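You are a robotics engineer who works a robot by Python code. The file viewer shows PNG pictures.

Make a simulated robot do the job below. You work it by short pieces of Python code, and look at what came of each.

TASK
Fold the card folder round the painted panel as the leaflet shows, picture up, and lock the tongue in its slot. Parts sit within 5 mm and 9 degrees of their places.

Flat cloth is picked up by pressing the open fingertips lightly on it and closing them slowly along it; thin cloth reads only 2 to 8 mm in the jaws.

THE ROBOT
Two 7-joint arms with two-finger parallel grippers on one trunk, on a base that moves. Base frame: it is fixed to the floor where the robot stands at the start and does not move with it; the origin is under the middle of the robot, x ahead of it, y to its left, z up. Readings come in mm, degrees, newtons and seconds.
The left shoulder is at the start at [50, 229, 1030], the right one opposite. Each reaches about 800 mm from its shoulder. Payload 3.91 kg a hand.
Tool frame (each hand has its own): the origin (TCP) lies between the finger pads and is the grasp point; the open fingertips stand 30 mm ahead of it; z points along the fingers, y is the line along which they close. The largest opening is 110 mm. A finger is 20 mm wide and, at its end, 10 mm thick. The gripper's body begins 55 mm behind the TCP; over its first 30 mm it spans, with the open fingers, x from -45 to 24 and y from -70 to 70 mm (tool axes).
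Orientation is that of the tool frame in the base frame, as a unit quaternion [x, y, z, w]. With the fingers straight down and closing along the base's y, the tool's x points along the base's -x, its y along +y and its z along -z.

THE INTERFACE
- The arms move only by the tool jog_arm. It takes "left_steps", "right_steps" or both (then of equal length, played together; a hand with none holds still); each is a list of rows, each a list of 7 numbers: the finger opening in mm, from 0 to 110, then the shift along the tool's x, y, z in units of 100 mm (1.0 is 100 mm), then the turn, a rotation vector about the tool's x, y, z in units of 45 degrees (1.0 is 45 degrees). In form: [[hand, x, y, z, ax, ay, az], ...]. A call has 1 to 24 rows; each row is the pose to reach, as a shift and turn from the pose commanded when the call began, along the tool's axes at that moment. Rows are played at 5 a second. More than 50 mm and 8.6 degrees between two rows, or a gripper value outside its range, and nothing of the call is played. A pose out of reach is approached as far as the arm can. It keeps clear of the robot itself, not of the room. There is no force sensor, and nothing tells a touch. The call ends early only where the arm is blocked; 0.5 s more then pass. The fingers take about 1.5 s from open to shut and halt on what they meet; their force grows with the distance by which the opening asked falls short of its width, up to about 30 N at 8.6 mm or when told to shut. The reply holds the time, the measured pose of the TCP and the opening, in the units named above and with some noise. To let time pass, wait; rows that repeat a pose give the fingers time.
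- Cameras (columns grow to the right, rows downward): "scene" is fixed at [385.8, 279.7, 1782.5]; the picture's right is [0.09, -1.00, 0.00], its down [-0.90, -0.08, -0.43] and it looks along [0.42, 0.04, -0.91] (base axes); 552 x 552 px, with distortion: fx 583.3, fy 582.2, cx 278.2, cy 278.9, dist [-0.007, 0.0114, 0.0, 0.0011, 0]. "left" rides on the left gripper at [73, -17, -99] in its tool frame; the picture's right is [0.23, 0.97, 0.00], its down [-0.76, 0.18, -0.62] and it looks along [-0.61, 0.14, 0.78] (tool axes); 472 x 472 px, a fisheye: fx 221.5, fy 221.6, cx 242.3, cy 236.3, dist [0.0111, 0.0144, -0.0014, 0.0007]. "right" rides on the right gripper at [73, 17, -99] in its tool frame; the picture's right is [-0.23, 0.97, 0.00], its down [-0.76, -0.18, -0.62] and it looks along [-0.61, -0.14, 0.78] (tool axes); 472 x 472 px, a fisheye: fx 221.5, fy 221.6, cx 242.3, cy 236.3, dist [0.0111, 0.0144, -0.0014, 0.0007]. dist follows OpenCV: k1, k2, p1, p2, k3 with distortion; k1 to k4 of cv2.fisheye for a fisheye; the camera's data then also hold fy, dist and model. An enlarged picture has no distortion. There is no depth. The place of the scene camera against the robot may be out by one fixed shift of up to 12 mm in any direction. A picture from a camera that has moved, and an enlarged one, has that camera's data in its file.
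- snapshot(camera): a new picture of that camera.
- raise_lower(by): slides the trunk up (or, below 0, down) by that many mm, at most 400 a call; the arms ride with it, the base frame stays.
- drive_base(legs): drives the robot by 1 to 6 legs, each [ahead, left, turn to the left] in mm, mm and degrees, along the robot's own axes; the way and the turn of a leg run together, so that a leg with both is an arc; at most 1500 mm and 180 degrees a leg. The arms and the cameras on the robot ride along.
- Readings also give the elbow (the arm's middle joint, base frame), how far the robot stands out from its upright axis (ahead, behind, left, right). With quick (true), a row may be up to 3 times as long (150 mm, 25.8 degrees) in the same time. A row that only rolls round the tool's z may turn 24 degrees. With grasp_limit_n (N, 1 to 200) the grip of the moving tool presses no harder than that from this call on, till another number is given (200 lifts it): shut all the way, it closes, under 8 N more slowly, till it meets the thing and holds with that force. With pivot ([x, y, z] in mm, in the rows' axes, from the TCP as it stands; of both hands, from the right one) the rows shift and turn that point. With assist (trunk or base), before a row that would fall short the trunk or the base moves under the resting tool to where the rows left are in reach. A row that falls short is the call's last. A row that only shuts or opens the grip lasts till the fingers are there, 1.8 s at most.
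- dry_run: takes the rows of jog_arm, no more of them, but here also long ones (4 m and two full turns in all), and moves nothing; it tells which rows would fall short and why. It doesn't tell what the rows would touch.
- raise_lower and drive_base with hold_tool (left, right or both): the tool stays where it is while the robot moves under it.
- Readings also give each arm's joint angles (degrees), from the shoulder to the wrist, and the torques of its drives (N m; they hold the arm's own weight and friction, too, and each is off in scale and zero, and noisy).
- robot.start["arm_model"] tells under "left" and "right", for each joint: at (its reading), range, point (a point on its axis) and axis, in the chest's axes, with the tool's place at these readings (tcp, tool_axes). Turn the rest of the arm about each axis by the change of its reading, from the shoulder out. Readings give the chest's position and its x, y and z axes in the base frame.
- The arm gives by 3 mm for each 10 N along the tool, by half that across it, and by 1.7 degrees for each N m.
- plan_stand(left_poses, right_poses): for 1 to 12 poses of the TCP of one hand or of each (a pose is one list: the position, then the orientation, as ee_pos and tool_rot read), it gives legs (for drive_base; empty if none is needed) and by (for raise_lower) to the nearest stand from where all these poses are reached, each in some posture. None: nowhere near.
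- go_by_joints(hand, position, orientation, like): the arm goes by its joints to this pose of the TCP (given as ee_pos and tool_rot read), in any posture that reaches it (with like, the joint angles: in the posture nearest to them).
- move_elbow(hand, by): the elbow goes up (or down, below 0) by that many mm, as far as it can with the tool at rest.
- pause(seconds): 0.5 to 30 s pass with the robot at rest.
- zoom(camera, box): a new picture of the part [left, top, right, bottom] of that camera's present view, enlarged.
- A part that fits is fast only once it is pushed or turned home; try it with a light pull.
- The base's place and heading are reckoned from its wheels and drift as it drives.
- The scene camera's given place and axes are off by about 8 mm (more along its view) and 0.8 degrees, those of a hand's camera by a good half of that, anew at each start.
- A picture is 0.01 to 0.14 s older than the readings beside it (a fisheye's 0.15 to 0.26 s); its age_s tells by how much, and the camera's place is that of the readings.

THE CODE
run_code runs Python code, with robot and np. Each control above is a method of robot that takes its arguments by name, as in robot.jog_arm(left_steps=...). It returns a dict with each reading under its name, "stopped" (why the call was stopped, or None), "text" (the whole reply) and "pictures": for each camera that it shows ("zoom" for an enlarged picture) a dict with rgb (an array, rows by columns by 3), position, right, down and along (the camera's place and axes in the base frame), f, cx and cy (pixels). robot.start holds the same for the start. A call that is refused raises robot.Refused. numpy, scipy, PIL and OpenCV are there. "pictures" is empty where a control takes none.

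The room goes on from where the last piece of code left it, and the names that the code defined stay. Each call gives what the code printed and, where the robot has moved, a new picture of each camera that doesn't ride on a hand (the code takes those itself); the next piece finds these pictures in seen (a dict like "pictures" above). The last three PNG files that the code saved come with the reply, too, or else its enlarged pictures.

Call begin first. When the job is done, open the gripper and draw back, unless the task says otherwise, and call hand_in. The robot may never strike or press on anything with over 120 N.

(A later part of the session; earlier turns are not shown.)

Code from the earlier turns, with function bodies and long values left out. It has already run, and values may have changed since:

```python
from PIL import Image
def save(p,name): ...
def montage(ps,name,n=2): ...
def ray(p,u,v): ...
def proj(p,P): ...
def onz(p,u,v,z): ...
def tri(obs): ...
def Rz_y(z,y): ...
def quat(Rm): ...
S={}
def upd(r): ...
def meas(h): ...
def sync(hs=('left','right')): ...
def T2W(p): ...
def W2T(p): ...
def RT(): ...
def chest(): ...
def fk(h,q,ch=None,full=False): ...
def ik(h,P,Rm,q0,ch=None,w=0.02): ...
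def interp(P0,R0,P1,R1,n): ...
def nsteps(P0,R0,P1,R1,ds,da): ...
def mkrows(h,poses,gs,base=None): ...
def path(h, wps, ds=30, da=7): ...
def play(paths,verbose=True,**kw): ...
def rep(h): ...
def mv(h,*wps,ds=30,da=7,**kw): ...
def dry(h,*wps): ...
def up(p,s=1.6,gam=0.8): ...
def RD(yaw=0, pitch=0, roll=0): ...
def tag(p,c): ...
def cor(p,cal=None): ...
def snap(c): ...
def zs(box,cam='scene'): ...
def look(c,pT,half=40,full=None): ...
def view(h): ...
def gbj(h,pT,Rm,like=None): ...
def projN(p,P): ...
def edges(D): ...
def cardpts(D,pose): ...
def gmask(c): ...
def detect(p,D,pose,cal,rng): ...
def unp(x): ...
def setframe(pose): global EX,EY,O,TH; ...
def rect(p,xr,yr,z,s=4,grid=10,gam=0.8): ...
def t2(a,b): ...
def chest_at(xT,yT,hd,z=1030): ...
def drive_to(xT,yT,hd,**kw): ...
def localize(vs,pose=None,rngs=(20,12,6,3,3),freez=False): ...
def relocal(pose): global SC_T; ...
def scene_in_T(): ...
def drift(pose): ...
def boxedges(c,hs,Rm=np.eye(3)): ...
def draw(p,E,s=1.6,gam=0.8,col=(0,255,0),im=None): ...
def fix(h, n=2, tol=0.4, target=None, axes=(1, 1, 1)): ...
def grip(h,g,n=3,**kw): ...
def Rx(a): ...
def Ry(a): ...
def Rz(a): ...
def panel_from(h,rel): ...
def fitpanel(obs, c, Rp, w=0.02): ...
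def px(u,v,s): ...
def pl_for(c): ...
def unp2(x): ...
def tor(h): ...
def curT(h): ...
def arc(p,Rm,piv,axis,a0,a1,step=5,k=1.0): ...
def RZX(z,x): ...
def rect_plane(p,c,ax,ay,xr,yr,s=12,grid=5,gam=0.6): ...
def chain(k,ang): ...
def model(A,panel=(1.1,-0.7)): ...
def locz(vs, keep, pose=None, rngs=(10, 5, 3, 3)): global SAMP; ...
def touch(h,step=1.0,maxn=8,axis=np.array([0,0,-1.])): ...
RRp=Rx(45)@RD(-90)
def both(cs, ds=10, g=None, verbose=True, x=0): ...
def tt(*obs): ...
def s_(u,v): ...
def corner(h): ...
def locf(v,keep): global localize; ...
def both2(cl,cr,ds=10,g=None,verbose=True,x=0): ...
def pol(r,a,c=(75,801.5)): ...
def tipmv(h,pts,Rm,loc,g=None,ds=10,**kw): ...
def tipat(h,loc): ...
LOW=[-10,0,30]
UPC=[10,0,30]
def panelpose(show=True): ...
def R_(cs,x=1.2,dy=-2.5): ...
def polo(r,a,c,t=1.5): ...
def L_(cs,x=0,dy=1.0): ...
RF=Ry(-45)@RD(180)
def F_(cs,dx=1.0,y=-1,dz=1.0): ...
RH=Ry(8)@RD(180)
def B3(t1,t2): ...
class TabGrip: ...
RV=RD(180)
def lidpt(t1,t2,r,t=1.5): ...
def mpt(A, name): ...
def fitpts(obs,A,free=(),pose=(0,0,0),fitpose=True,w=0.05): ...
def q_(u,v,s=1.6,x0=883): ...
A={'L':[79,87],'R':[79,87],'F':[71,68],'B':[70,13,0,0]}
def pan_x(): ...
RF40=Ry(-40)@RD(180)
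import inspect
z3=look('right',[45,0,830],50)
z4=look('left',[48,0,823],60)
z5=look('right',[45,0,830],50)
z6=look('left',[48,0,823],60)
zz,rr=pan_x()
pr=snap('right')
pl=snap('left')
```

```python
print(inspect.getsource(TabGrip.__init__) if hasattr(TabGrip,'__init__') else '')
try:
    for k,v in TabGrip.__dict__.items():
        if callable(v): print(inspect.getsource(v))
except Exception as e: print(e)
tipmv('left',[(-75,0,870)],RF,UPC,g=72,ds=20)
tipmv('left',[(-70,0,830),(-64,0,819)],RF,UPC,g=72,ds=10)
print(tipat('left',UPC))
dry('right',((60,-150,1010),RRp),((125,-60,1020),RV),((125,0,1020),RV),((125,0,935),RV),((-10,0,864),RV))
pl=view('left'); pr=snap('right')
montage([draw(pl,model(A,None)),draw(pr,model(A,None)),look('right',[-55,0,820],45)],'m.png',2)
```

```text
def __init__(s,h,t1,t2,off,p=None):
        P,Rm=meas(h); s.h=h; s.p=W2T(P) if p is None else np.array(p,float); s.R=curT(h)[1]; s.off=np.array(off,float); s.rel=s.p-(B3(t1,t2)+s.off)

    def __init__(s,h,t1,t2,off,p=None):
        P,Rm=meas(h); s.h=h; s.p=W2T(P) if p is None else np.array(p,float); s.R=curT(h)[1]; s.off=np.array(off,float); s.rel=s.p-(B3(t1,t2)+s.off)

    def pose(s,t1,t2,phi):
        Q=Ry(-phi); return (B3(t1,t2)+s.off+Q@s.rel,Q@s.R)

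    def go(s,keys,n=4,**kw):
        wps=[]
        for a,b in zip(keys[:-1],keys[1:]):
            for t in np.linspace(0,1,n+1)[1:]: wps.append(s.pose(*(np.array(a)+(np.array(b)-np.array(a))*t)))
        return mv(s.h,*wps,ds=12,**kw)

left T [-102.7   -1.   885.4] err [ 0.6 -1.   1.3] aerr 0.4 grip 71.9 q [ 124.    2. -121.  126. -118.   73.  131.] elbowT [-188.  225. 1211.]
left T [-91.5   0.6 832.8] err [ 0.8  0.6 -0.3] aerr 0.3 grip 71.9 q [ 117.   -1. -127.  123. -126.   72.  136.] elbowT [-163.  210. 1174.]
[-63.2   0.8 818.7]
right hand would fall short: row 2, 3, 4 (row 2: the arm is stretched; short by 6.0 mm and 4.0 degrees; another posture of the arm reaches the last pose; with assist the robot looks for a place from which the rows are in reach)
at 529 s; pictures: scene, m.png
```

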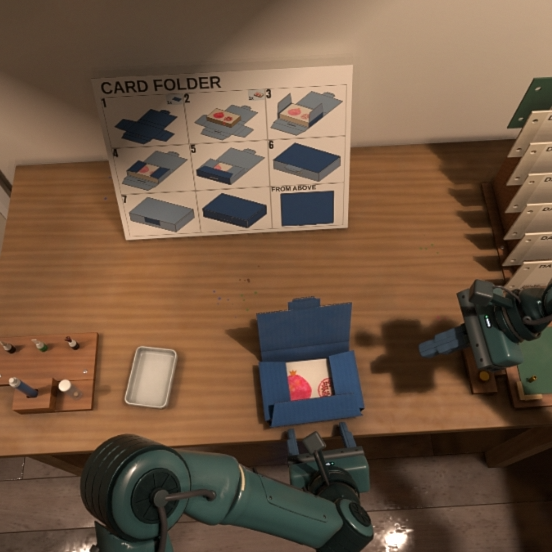

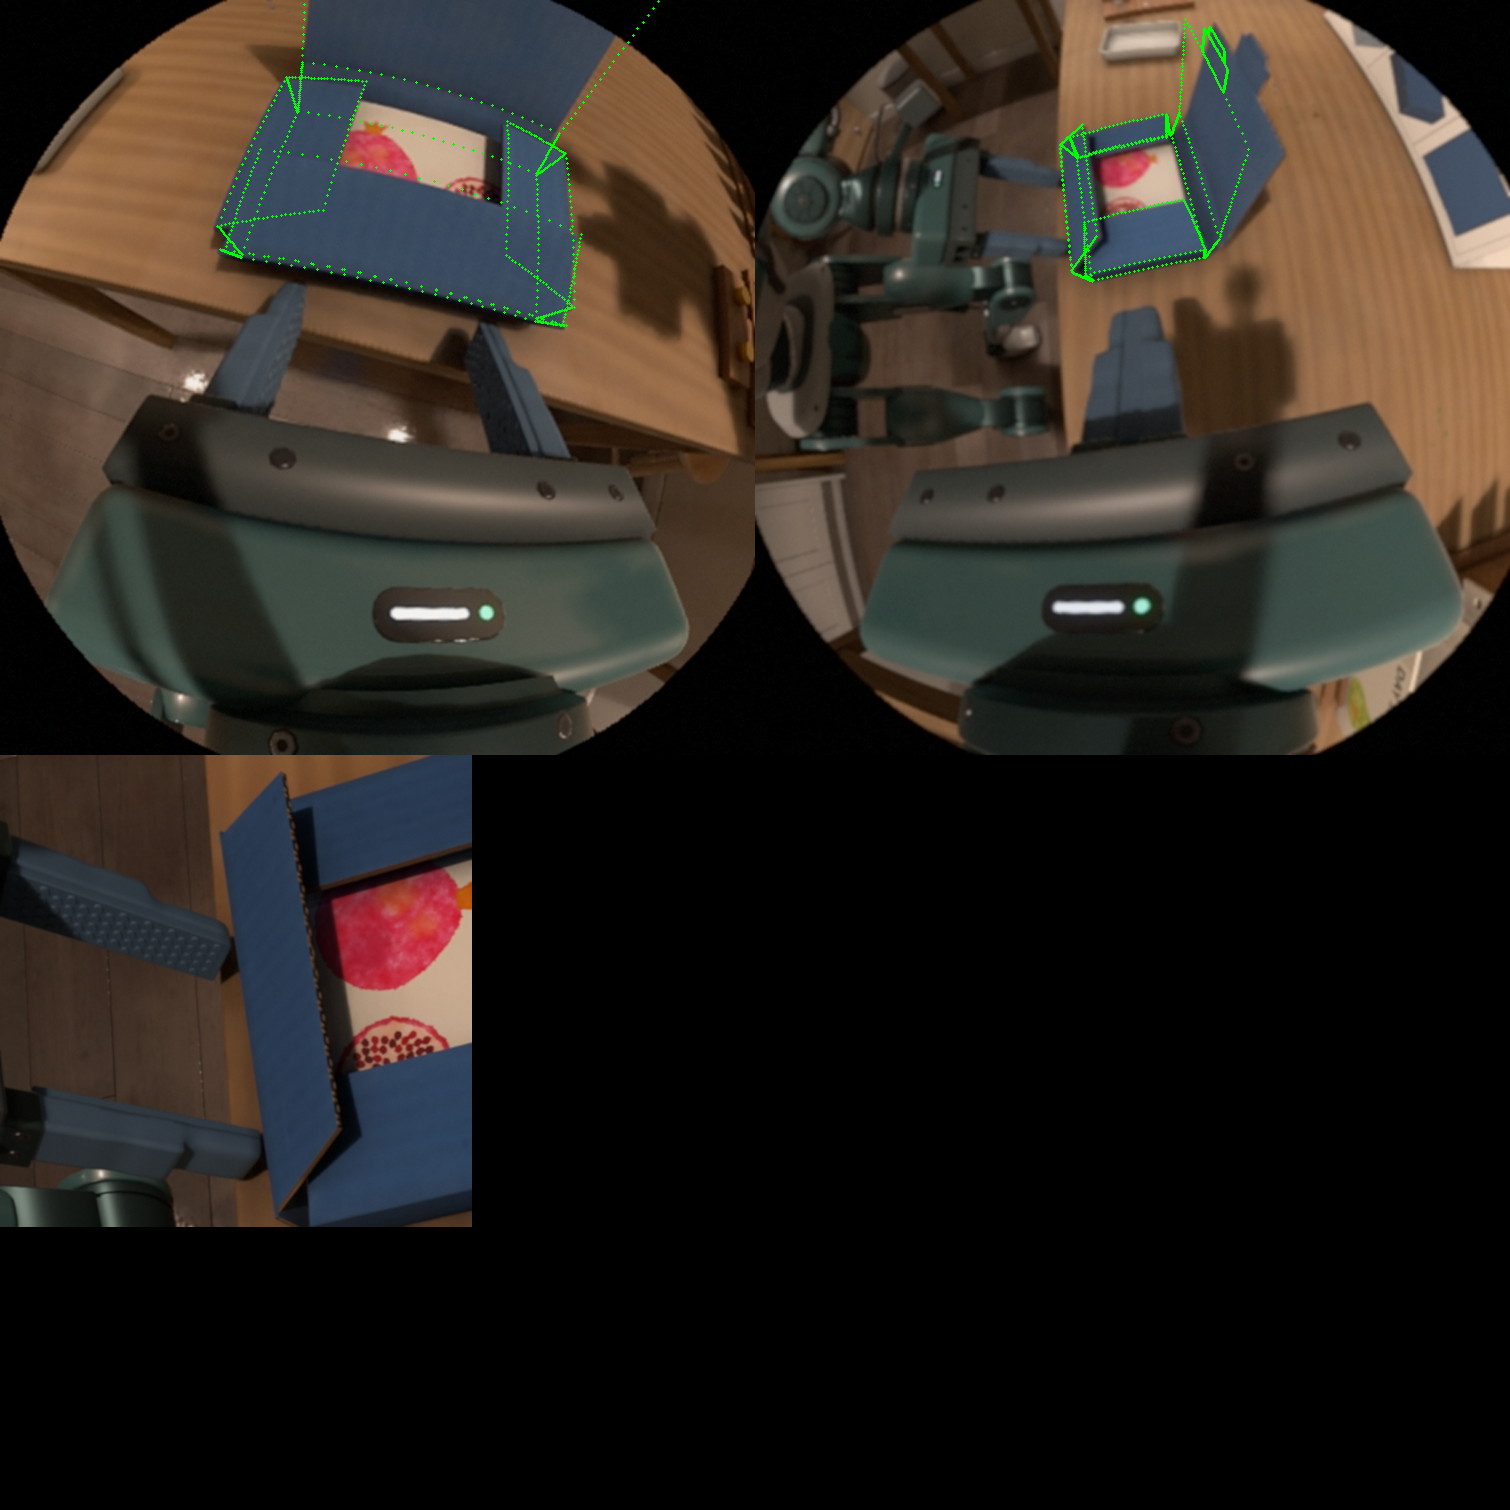

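```python
print(S['chest position'],W2T(S['chest position'])); rep('right')
RV10=Ry(-10)@RD(180)
for Rm in (RV,RV10):
  for x in (125,115,105):
    print(x); dry('right',((60,-170,970),RRp),((x,-140,950),Rm),((x,0,935),Rm),((-10,0,864),Rm))
ob=[(pr,('B',1,1),)+q_(1213,24,1.6,755),(pr,('B',1,2),)+q_(1285,153,1.6,755)]
for c in (1,2): print(proj(cor(pr),T2W(mpt(A,('B',1,c)))))
print(ob[0][2:],ob[1][2:])
```

```text
[148.4, 164.2, 1043.9] [-498.2    0.1 1043.9]
right T [  -0.1 -185.1  960. ] err [-0.1 -1.   1.7] aerr 0.3 grip 0.0 q [ 89.  55. -80.  90. -53.  73. -58.] elbowT [-256. -472. 1045.]
125
right hand would fall short: row 3 (row 3: the arm is stretched; short by 33.0 mm and 0.0 degrees; another posture of the arm reaches the last pose; with assist the robot looks for a place from which the rows are in reach)
115
right hand would fall short: row 3 (row 3: joint 4 at its end (1 is at the shoulder); short by 5.0 mm and 0.0 degrees; another posture of the arm reaches the last pose; with assist the robot looks for a place from which the rows are in reach)
105
every row is in reach
125
every row is in reach
115
every row is in reach
105
every row is in reach
[268.4  11.9]
[308.1  93.2]
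(286.0625, 14.8125) (331.0625, 95.4375)
at 529 s; pictures: scene
```

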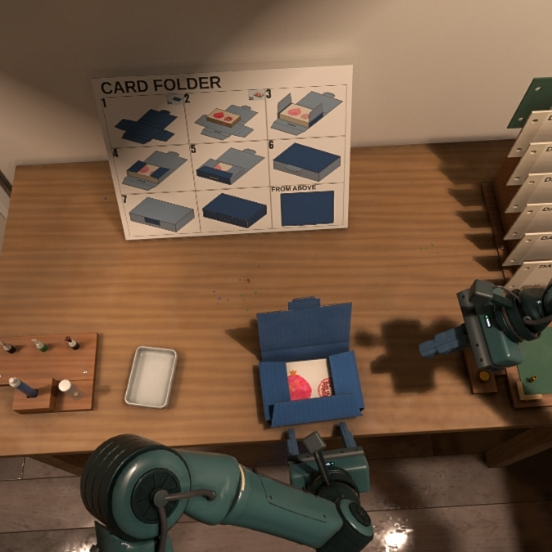

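```python
_,A2=fitpts(ob,A,free=[('B',0),('B',1)],fitpose=False)
print(B3(*A2['B'][:2]))
mv('right',((60,-175,975),RRp,68),((125,-145,955),RV10,68),ds=25,da=6)
mv('right',((125,-2,940),RV10,68),ds=20)
tipmv('left',[(-59.5,0,818.5)],RF,UPC,g=72,ds=3)
pr=view('right'); pl=snap('left')
montage([draw(pl,model(A2,None)),draw(pr,model(A2,None))],'m.png',2)
```

```text
res [0.3, -0.7, -0.2, 0.2]
pose [0.0, 0.0, 0.0] {'L': [79, 87], 'R': [79, 87], 'F': [71, 68], 'B': [55.7, 18.6, 0.0, 0.0]}
[ 96.3   0.  927.2]
right T [ 125.8 -146.3  956.2] err [ 0.8 -1.3  1.2] aerr 0.3 grip 67.5 q [ 107.   18. -106.   56.  -77.   83.   37.] elbowT [-159. -307. 1129.]
right T [123.7  -3.5 939.9] err [-1.3 -1.5 -0.1] aerr 0.2 grip 67.5 q [ 103.   -6. -104.   36.  -77.   84.   41.] elbowT [-147. -184. 1112.]
left T [-86.4  -0.6 831.8] err [ 1.4 -0.6 -0.8] aerr 0.2 grip 71.9 q [ 117.   -0. -127.  122. -127.   72.  135.] elbowT [-165.  209. 1177.]
at 536 s; pictures: scene, m.png
```

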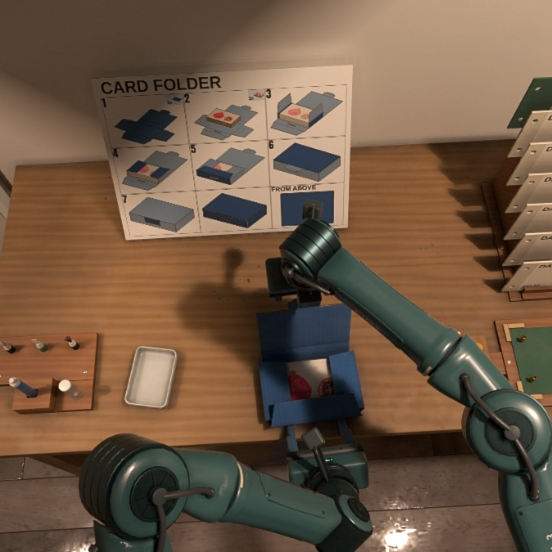

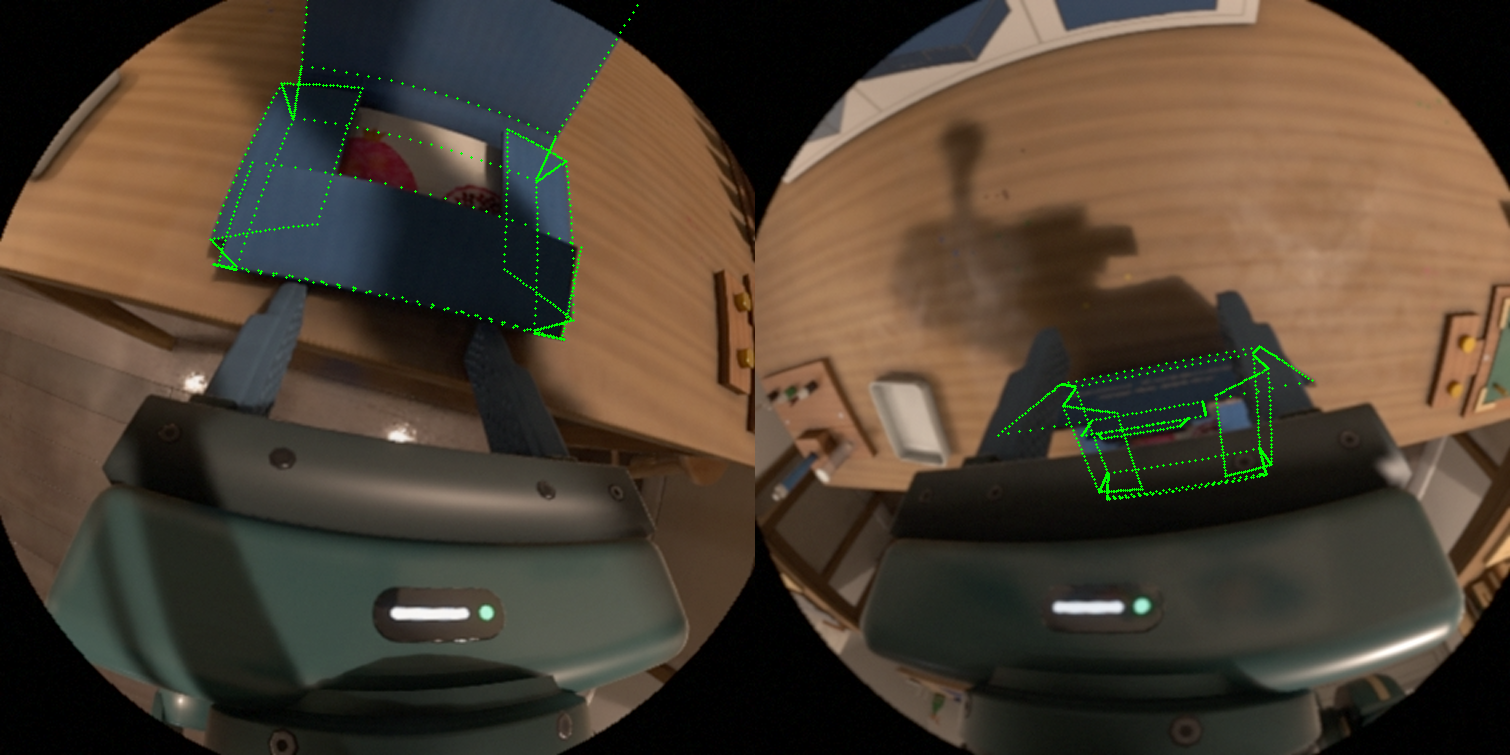

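```python
offR=np.array([-1,-2,0.])
def Lw(t1,t2,r,Rm=RV,dz=0): return (lidpt(t1,t2,r)+offR+[0,0,dz]-Rm@np.array(LOW,float),Rm,68)
mv('right',(np.array([95,-2,907.])-RV10@np.array(LOW,float),RV10,68),(np.array([60,-2,907.])-RV@np.array(LOW,float),RV,68),Lw(88,20,75),Lw(90,32,75),Lw(90,44,75),Lw(90,55,75),ds=10)
pl=view('left'); pr=snap('right')
A2['B']=[90,55,0,0]
montage([draw(pl,model(A2,None)),draw(pr,model(A2,None)),draw(zs([235,320,395,480]),model(A2,None),1.4)],'m.png',2)
```

```text
right T [ -0.9  -2.5 909.1] err [-0.1 -0.5  2.1] aerr 0.1 grip 67.5 q [ 107.    9. -105.   76.  -70.   82.   63.] elbowT [-154. -259. 1132.]
at 541 s; pictures: scene, m.png
```

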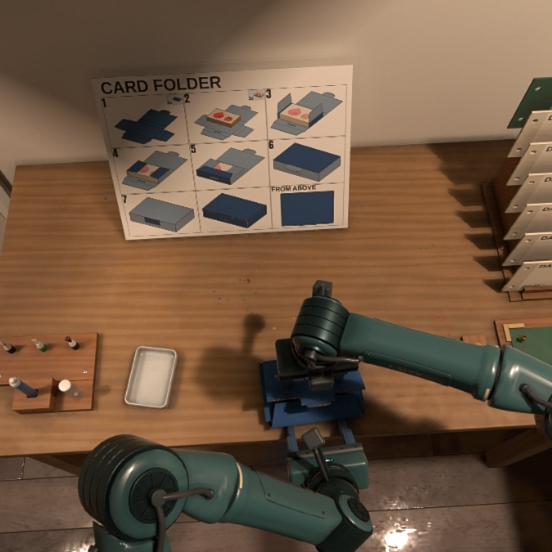

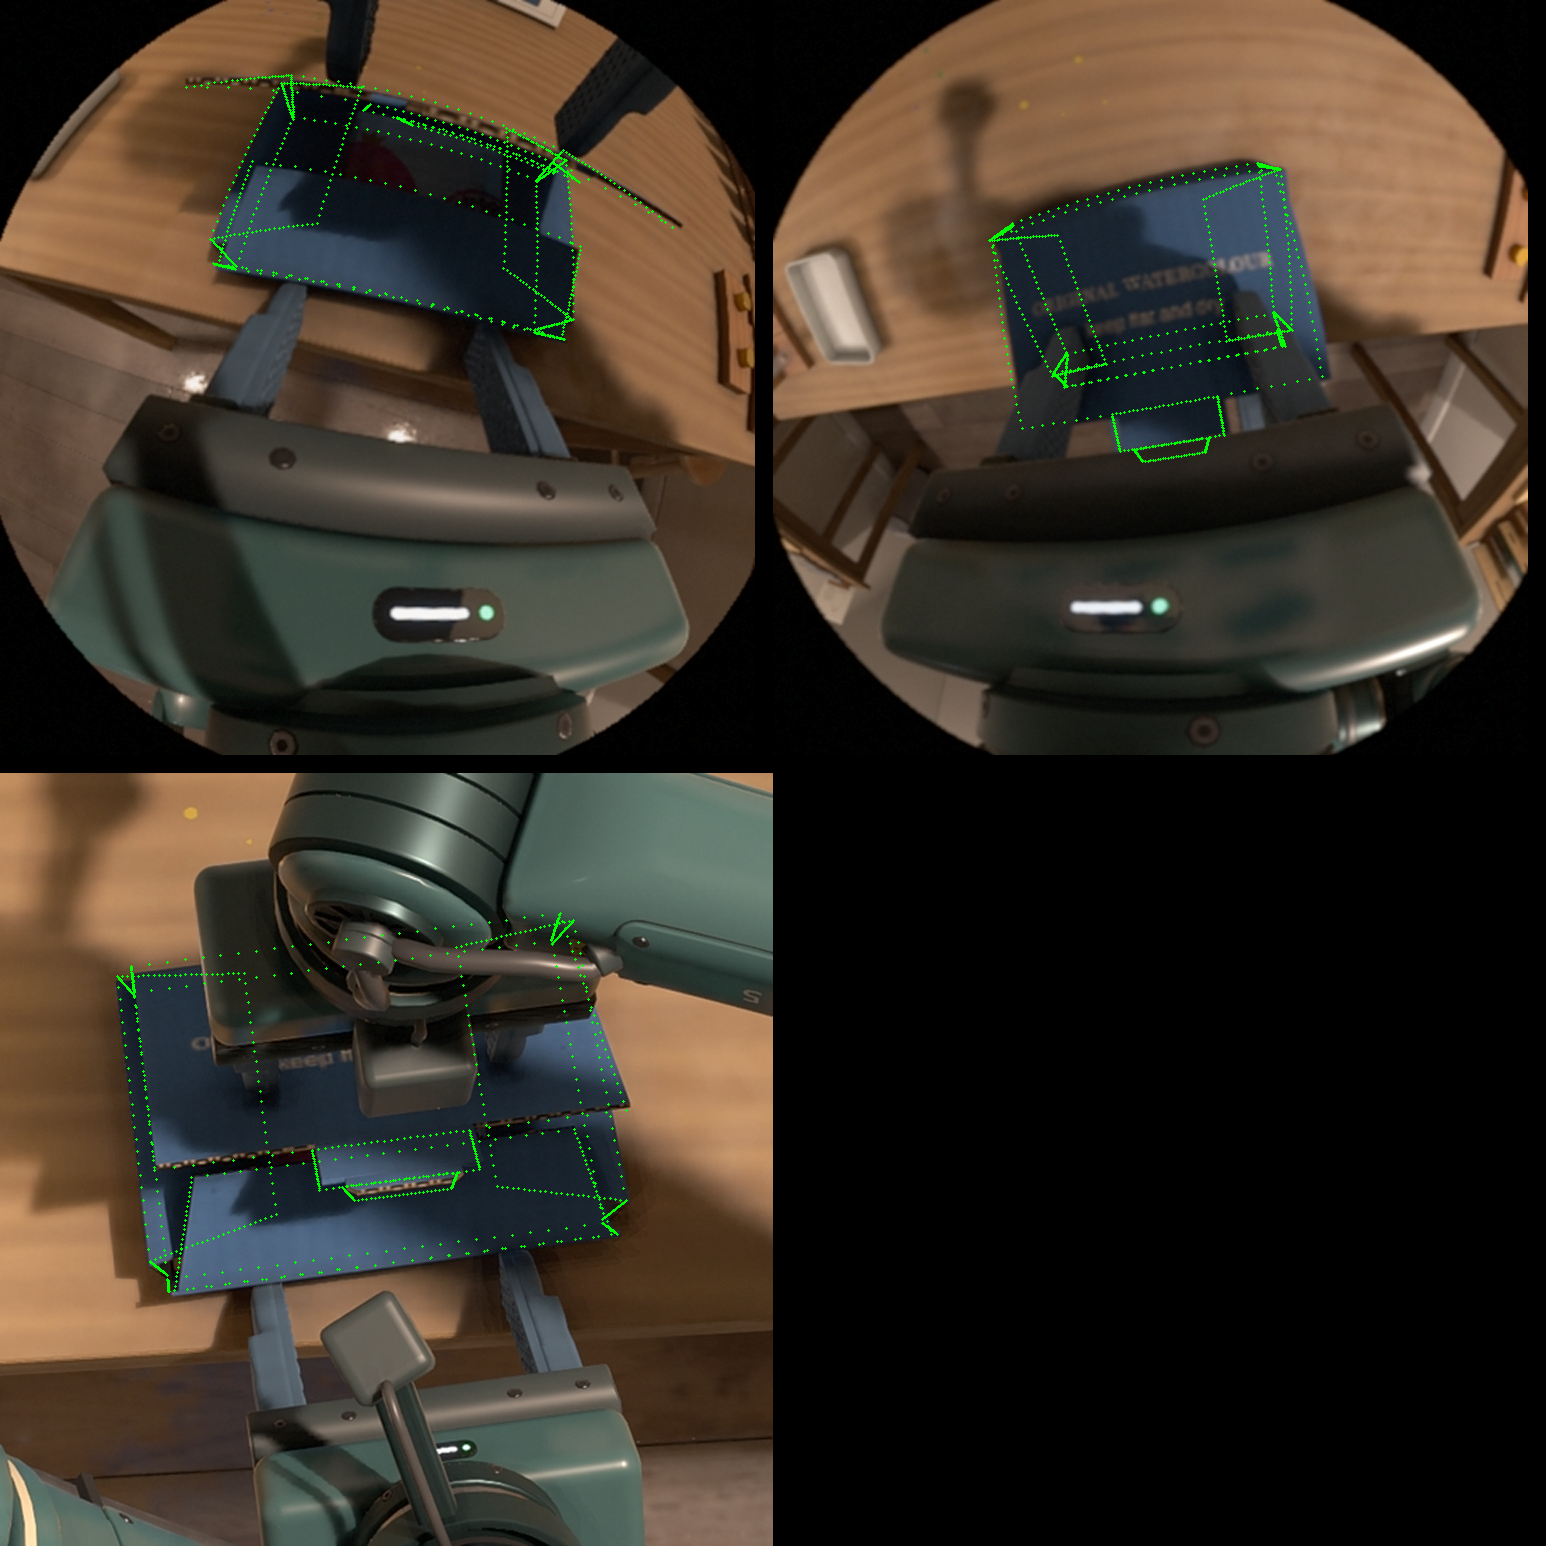

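```python
mv('right',Lw(88,68,75),Lw(86,80,75),Lw(85,90,75),Lw(84,95,75),ds=6)
print(tipat('right',LOW),tor('right'))
pl=view('left'); pr=snap('right')
A2={'L':[83,93],'R':[83,93],'F':[88,88],'B':[84,95,0,0]}
zl=look('left',[-55,0,825],110)
montage([draw(pl,model(A2,None)),draw(pr,model(A2,None)),draw(zs([235,320,395,480]),model(A2,None),1.4),up(zl,1.6,0.6)],'m.png',2)
```

```text
right T [-12.5  -0.8 866.9] err [-0.5  1.2  1.5] aerr 0.1 grip 67.5 q [ 104.   10. -107.   80.  -73.   78.   66.] elbowT [-148. -263. 1113.]
[-22.5  -0.8 836.9] [13.8  2.3  4.2 -0.7  0.1 -0.1  0.1]
at 543 s; pictures: scene, m.png
```

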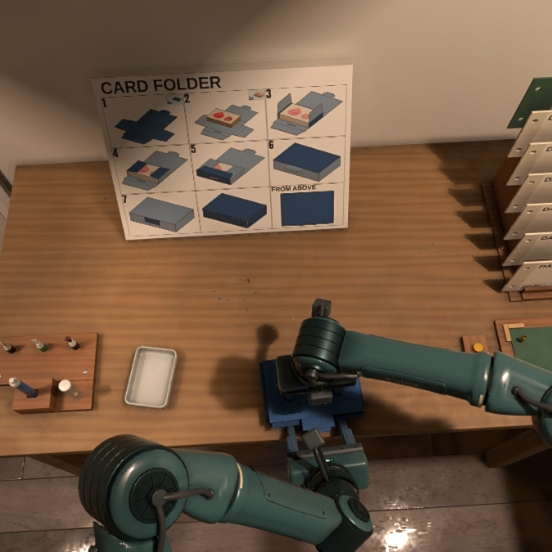

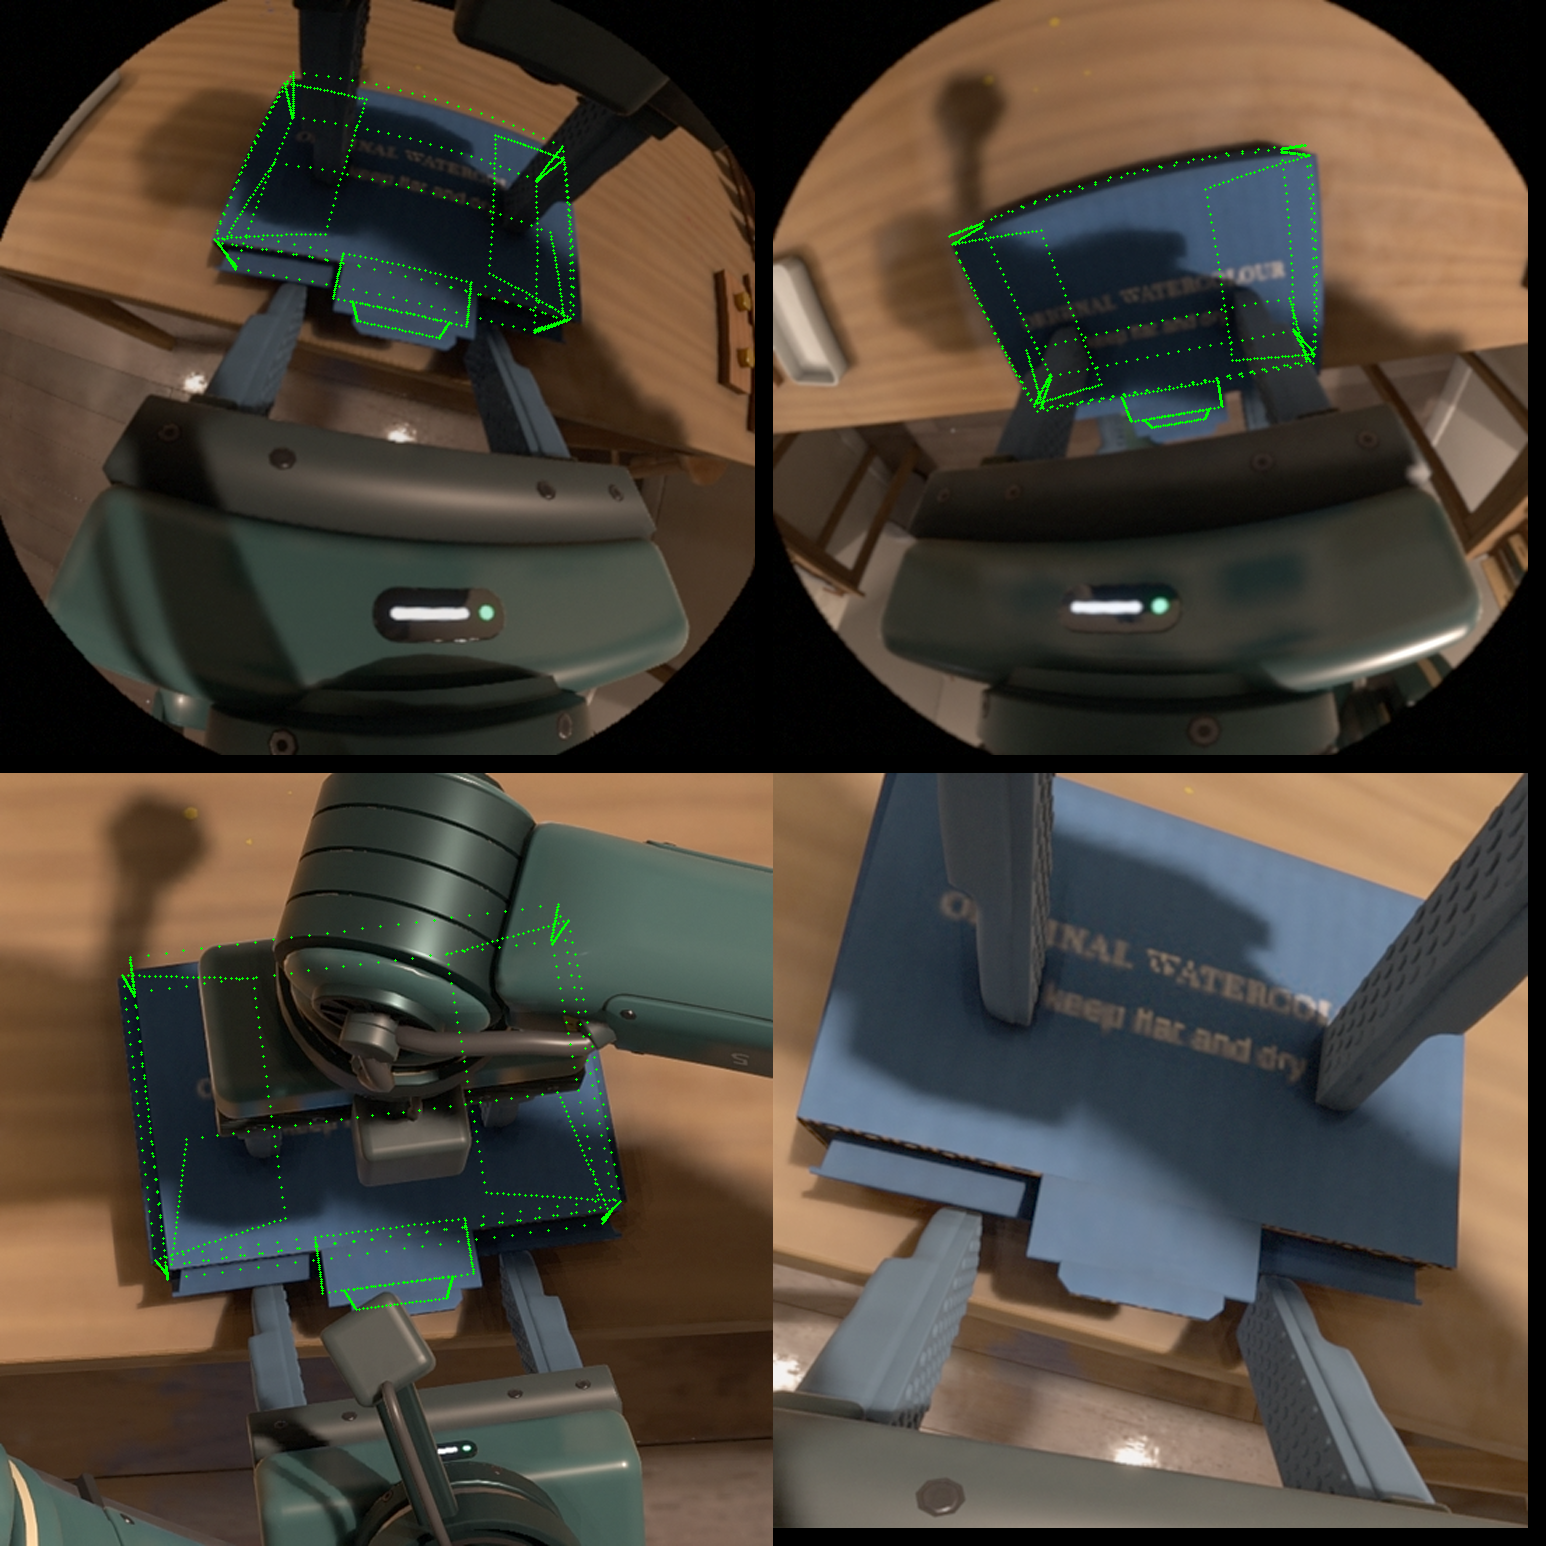

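```python
p,_=curT('right')
mv('right',(p+[0,0,-2],None)); print(tipat('right',LOW),tor('right'))
mv('right',(p+[0,0,-3.5],None)); print(tipat('right',LOW),tor('right'))
tipmv('left',[(-56,0,819.5),(-52.5,0,820)],RF,UPC,g=72,ds=1.5)
print(tipat('left',UPC),tor('left'))
pl=view('left'); pr=snap('right')
A2={'L':[83,93],'R':[83,93],'F':[90,90],'B':[90,90,0,0]}
zl=look('left',[-55,0,825],110); zz=zs([235,320,395,480])
montage([draw(pl,model(A2,None)),draw(pr,model(A2,None)),draw(zz,model(A2,None),1.4),up(zl,1.6,0.6)],'m.png',2)
```

```text
right T [-12.9  -2.  864.4] err [-0.9  0.   1. ] aerr 0.1 grip 67.6 q [ 104.   10. -108.   80.  -74.   78.   66.] elbowT [-149. -267. 1112.]
[-22.9  -2.  834.4] [13.6  1.8  4.2 -1.  -0.1 -0.1  0.1]
right T [-10.7  -3.2 863.7] err [ 1.3 -1.2  1.8] aerr 0.1 grip 67.6 q [ 104.   10. -108.   80.  -74.   78.   66.] elbowT [-146. -263. 1112.]
[-20.7  -3.3 833.7] [13.5  1.8  4.1 -0.9  0.  -0.1  0.1]
left T [-81.1  -0.2 834.4] err [-0.3 -0.2  0.3] aerr 0.3 grip 71.9 q [ 117.    0. -127.  121. -126.   71.  134.] elbowT [-165.  211. 1173.]
[-52.7  -0.1 820.4] [10.7  3.   2.7 -0.8 -1.   0.5 -0.1]
at 546 s; pictures: scene, m.png
```

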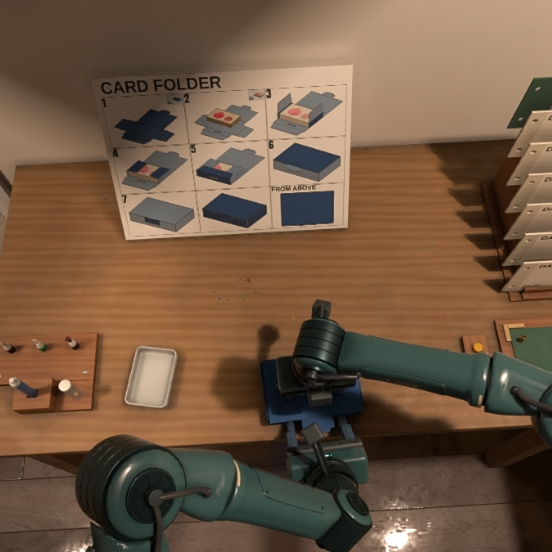

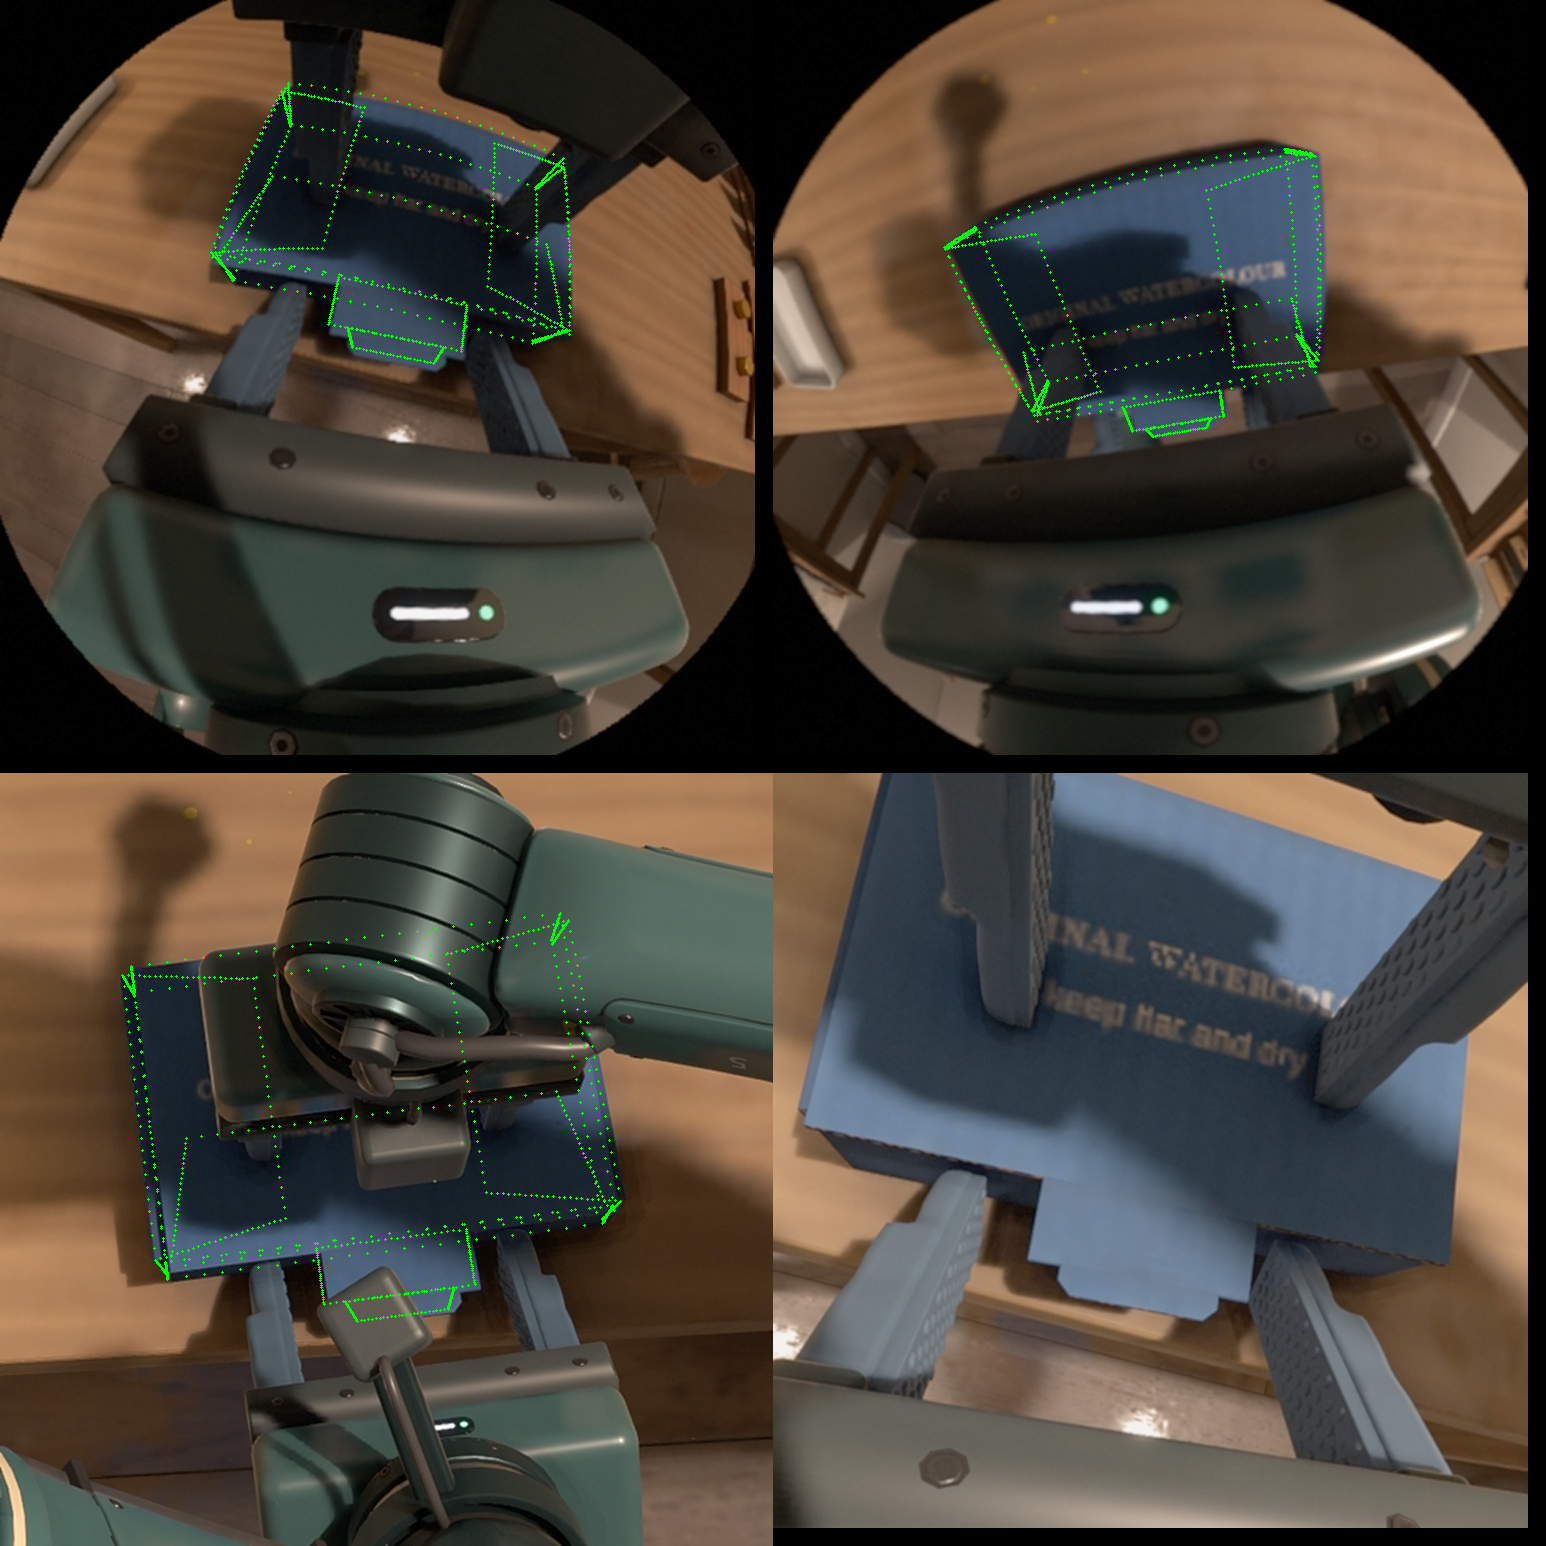

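```python
ref6=(pl,pr,zl,zz)
tipmv('left',[(-70,0,822)],RF,UPC,g=72,ds=6)
RF70=Ry(-70)@RD(180)
dry('left',((-125,0,835),RF70),((-150,0,800),RF70),((-160,0,790),RH))
mv('left',((-125,0,835),RF70,90),ds=15,da=5)
mv('left',((-140,0,815),RF70,90),ds=15,da=5)
pl=view('left'); zl=look('left',[-55,0,820],80); zz=zs([245,340,385,450])
montage([draw(pl,model(A2,None)),up(zl,1.6,0.6),draw(zz,model(A2,None),1.4),draw(zl,model(A2,None),1.6,0.6)],'m.png',2)
```

```text
left T [-98.4   1.  836.3] err [-0.1  1.   0.2] aerr 0.3 grip 71.9 q [ 118.   -1. -126.  124. -126.   73.  136.] elbowT [-165.  208. 1178.]
every row is in reach
left T [-124.     0.2  836. ] err [1.  0.2 1. ] aerr 0.2 grip 89.9 q [ 107.  -13. -132.  127. -144.  105.  153.] elbowT [-158.  144. 1118.]
left T [-138.7   -0.7  815.5] err [ 1.3 -0.7  0.5] aerr 0.4 grip 89.9 q [ 103.  -16. -134.  126. -145.  108.  156.] elbowT [-157.  133. 1096.]
at 550 s; pictures: scene, m.png
```

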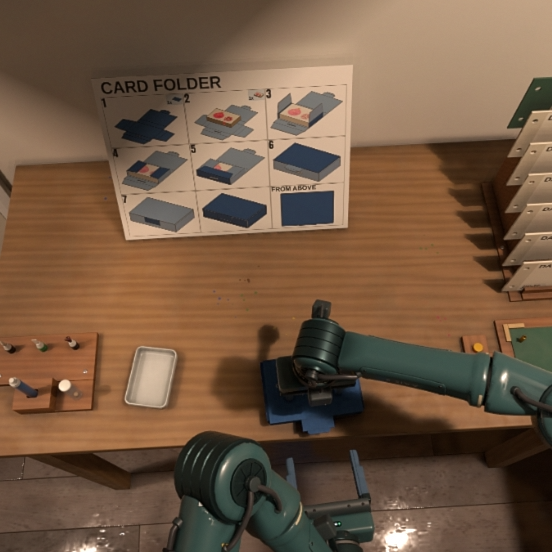

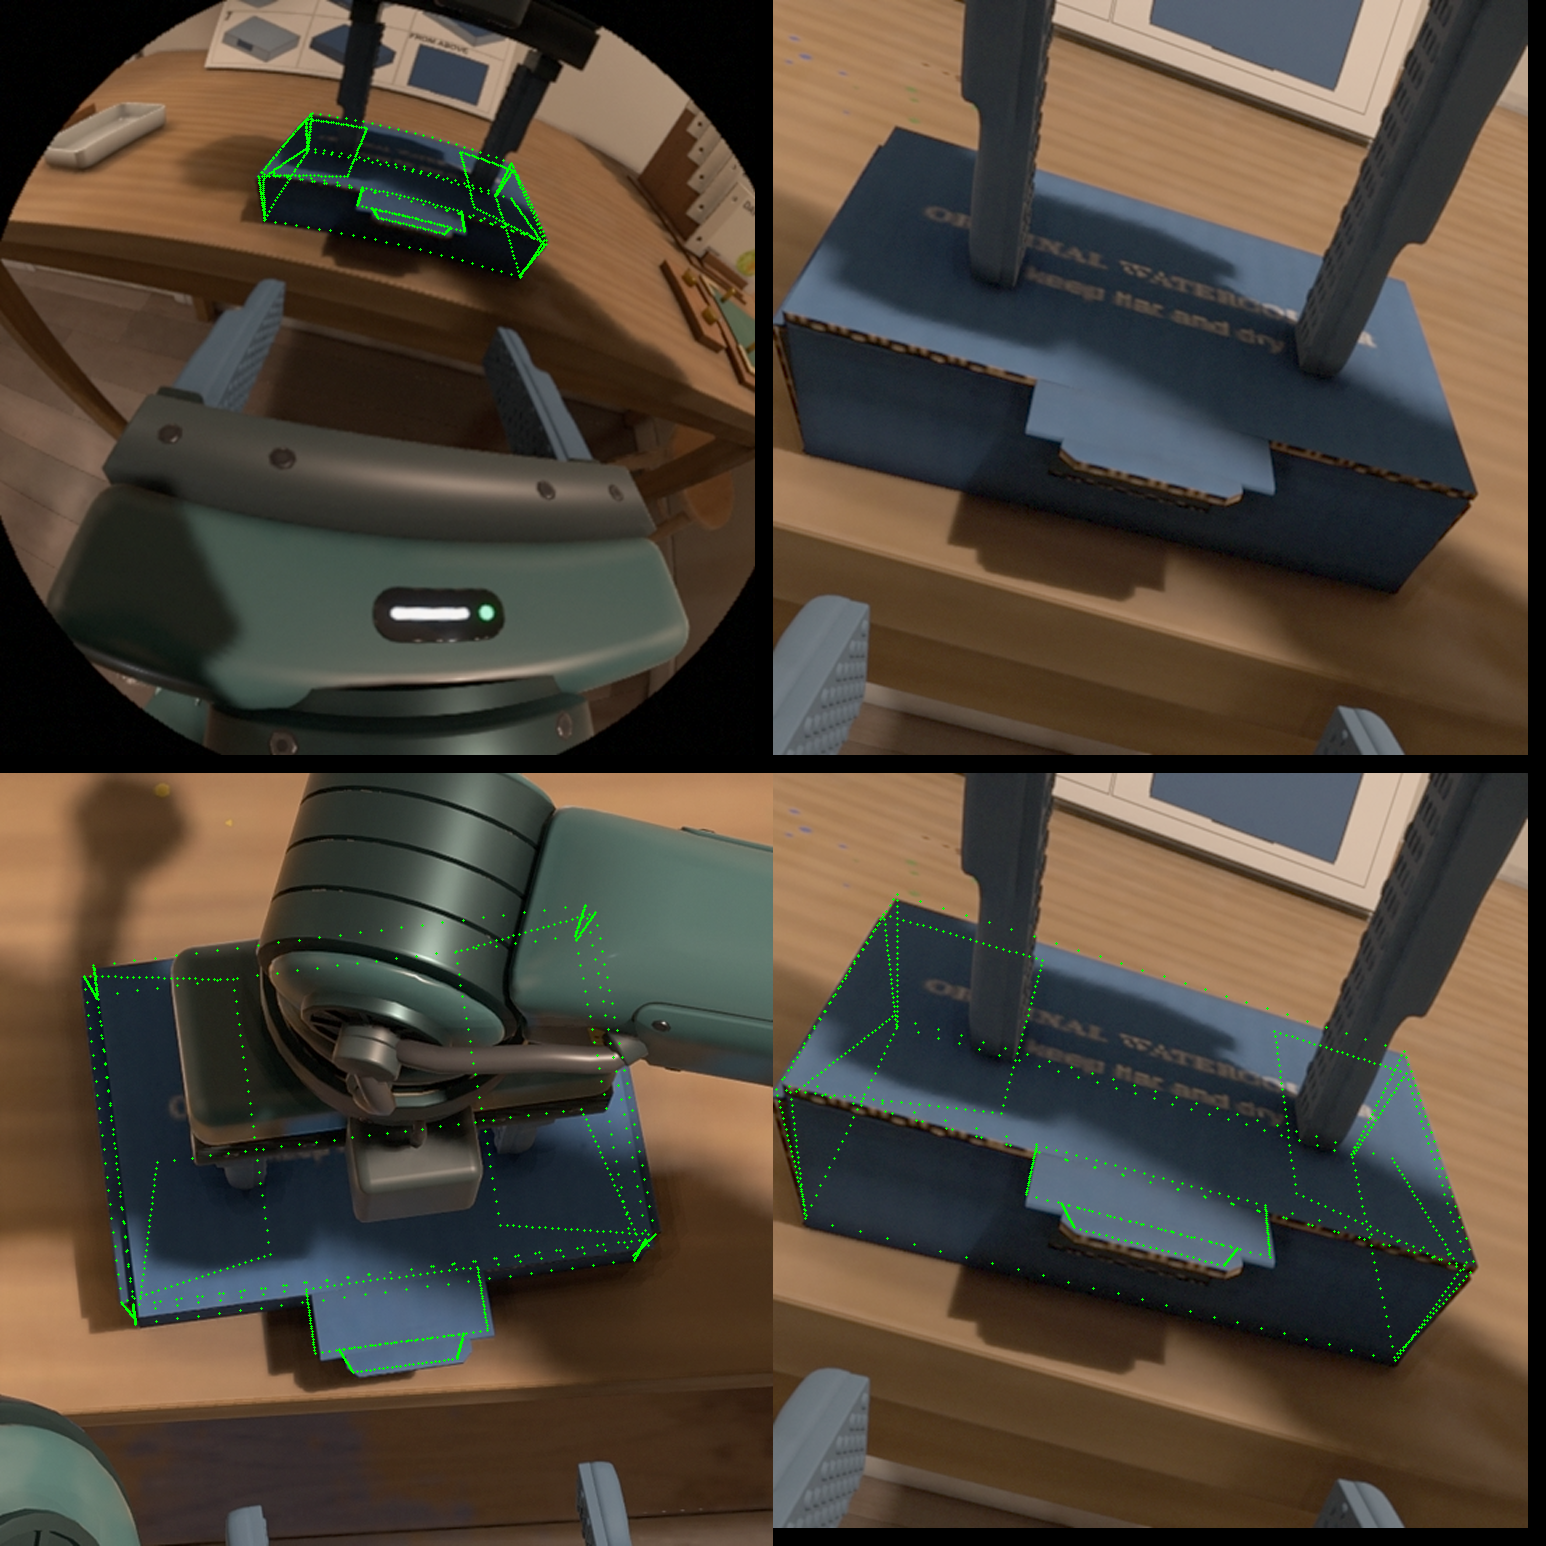

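```python
mv('left',((-140,0,860),RF70,60),((-150,60,900),RF,60),ds=25,da=6)
mv('right',Lw(89,89,74),Lw(85,85,74),Lw(79,80,74),Lw(73,74,74),Lw(66,66,74),Lw(60,60,74),ds=8)
mv('right',((45,-2,960),RV,68),((30,-120,975),RV,68),((0,-185,975),RRp,0),ds=25,da=7)
pr=view('right'); pl=snap('left'); zz=zs([235,320,395,480])
A2={'L':[79,87],'R':[79,87],'F':[71,80],'B':[70,70,0,0]}
montage([draw(pl,model(A2,None)),draw(pr,model(A2,None)),draw(zz,model(A2,None),1.4)],'m.png',2)
```

```text
left T [-148.9   60.4  899.6] err [ 1.1  0.4 -0.4] aerr 0.2 grip 59.9 q [ 120.   16. -115.  142. -122.   85.  131.] elbowT [-183.  298. 1193.]
right T [ 40.6  -3.6 924.2] err [ 1.  -1.6  0.8] aerr 0.3 grip 67.4 q [ 106.    4. -104.   61.  -70.   87.   54.] elbowT [-150. -235. 1124.]
right T [  -0.3 -184.6  975.1] err [-0.3  0.4  0.1] aerr 0.4 grip 0.2 q [ 91.  54. -80.  89. -52.  75. -57.] elbowT [-252. -468. 1054.]
at 561 s; pictures: scene, m.png
```

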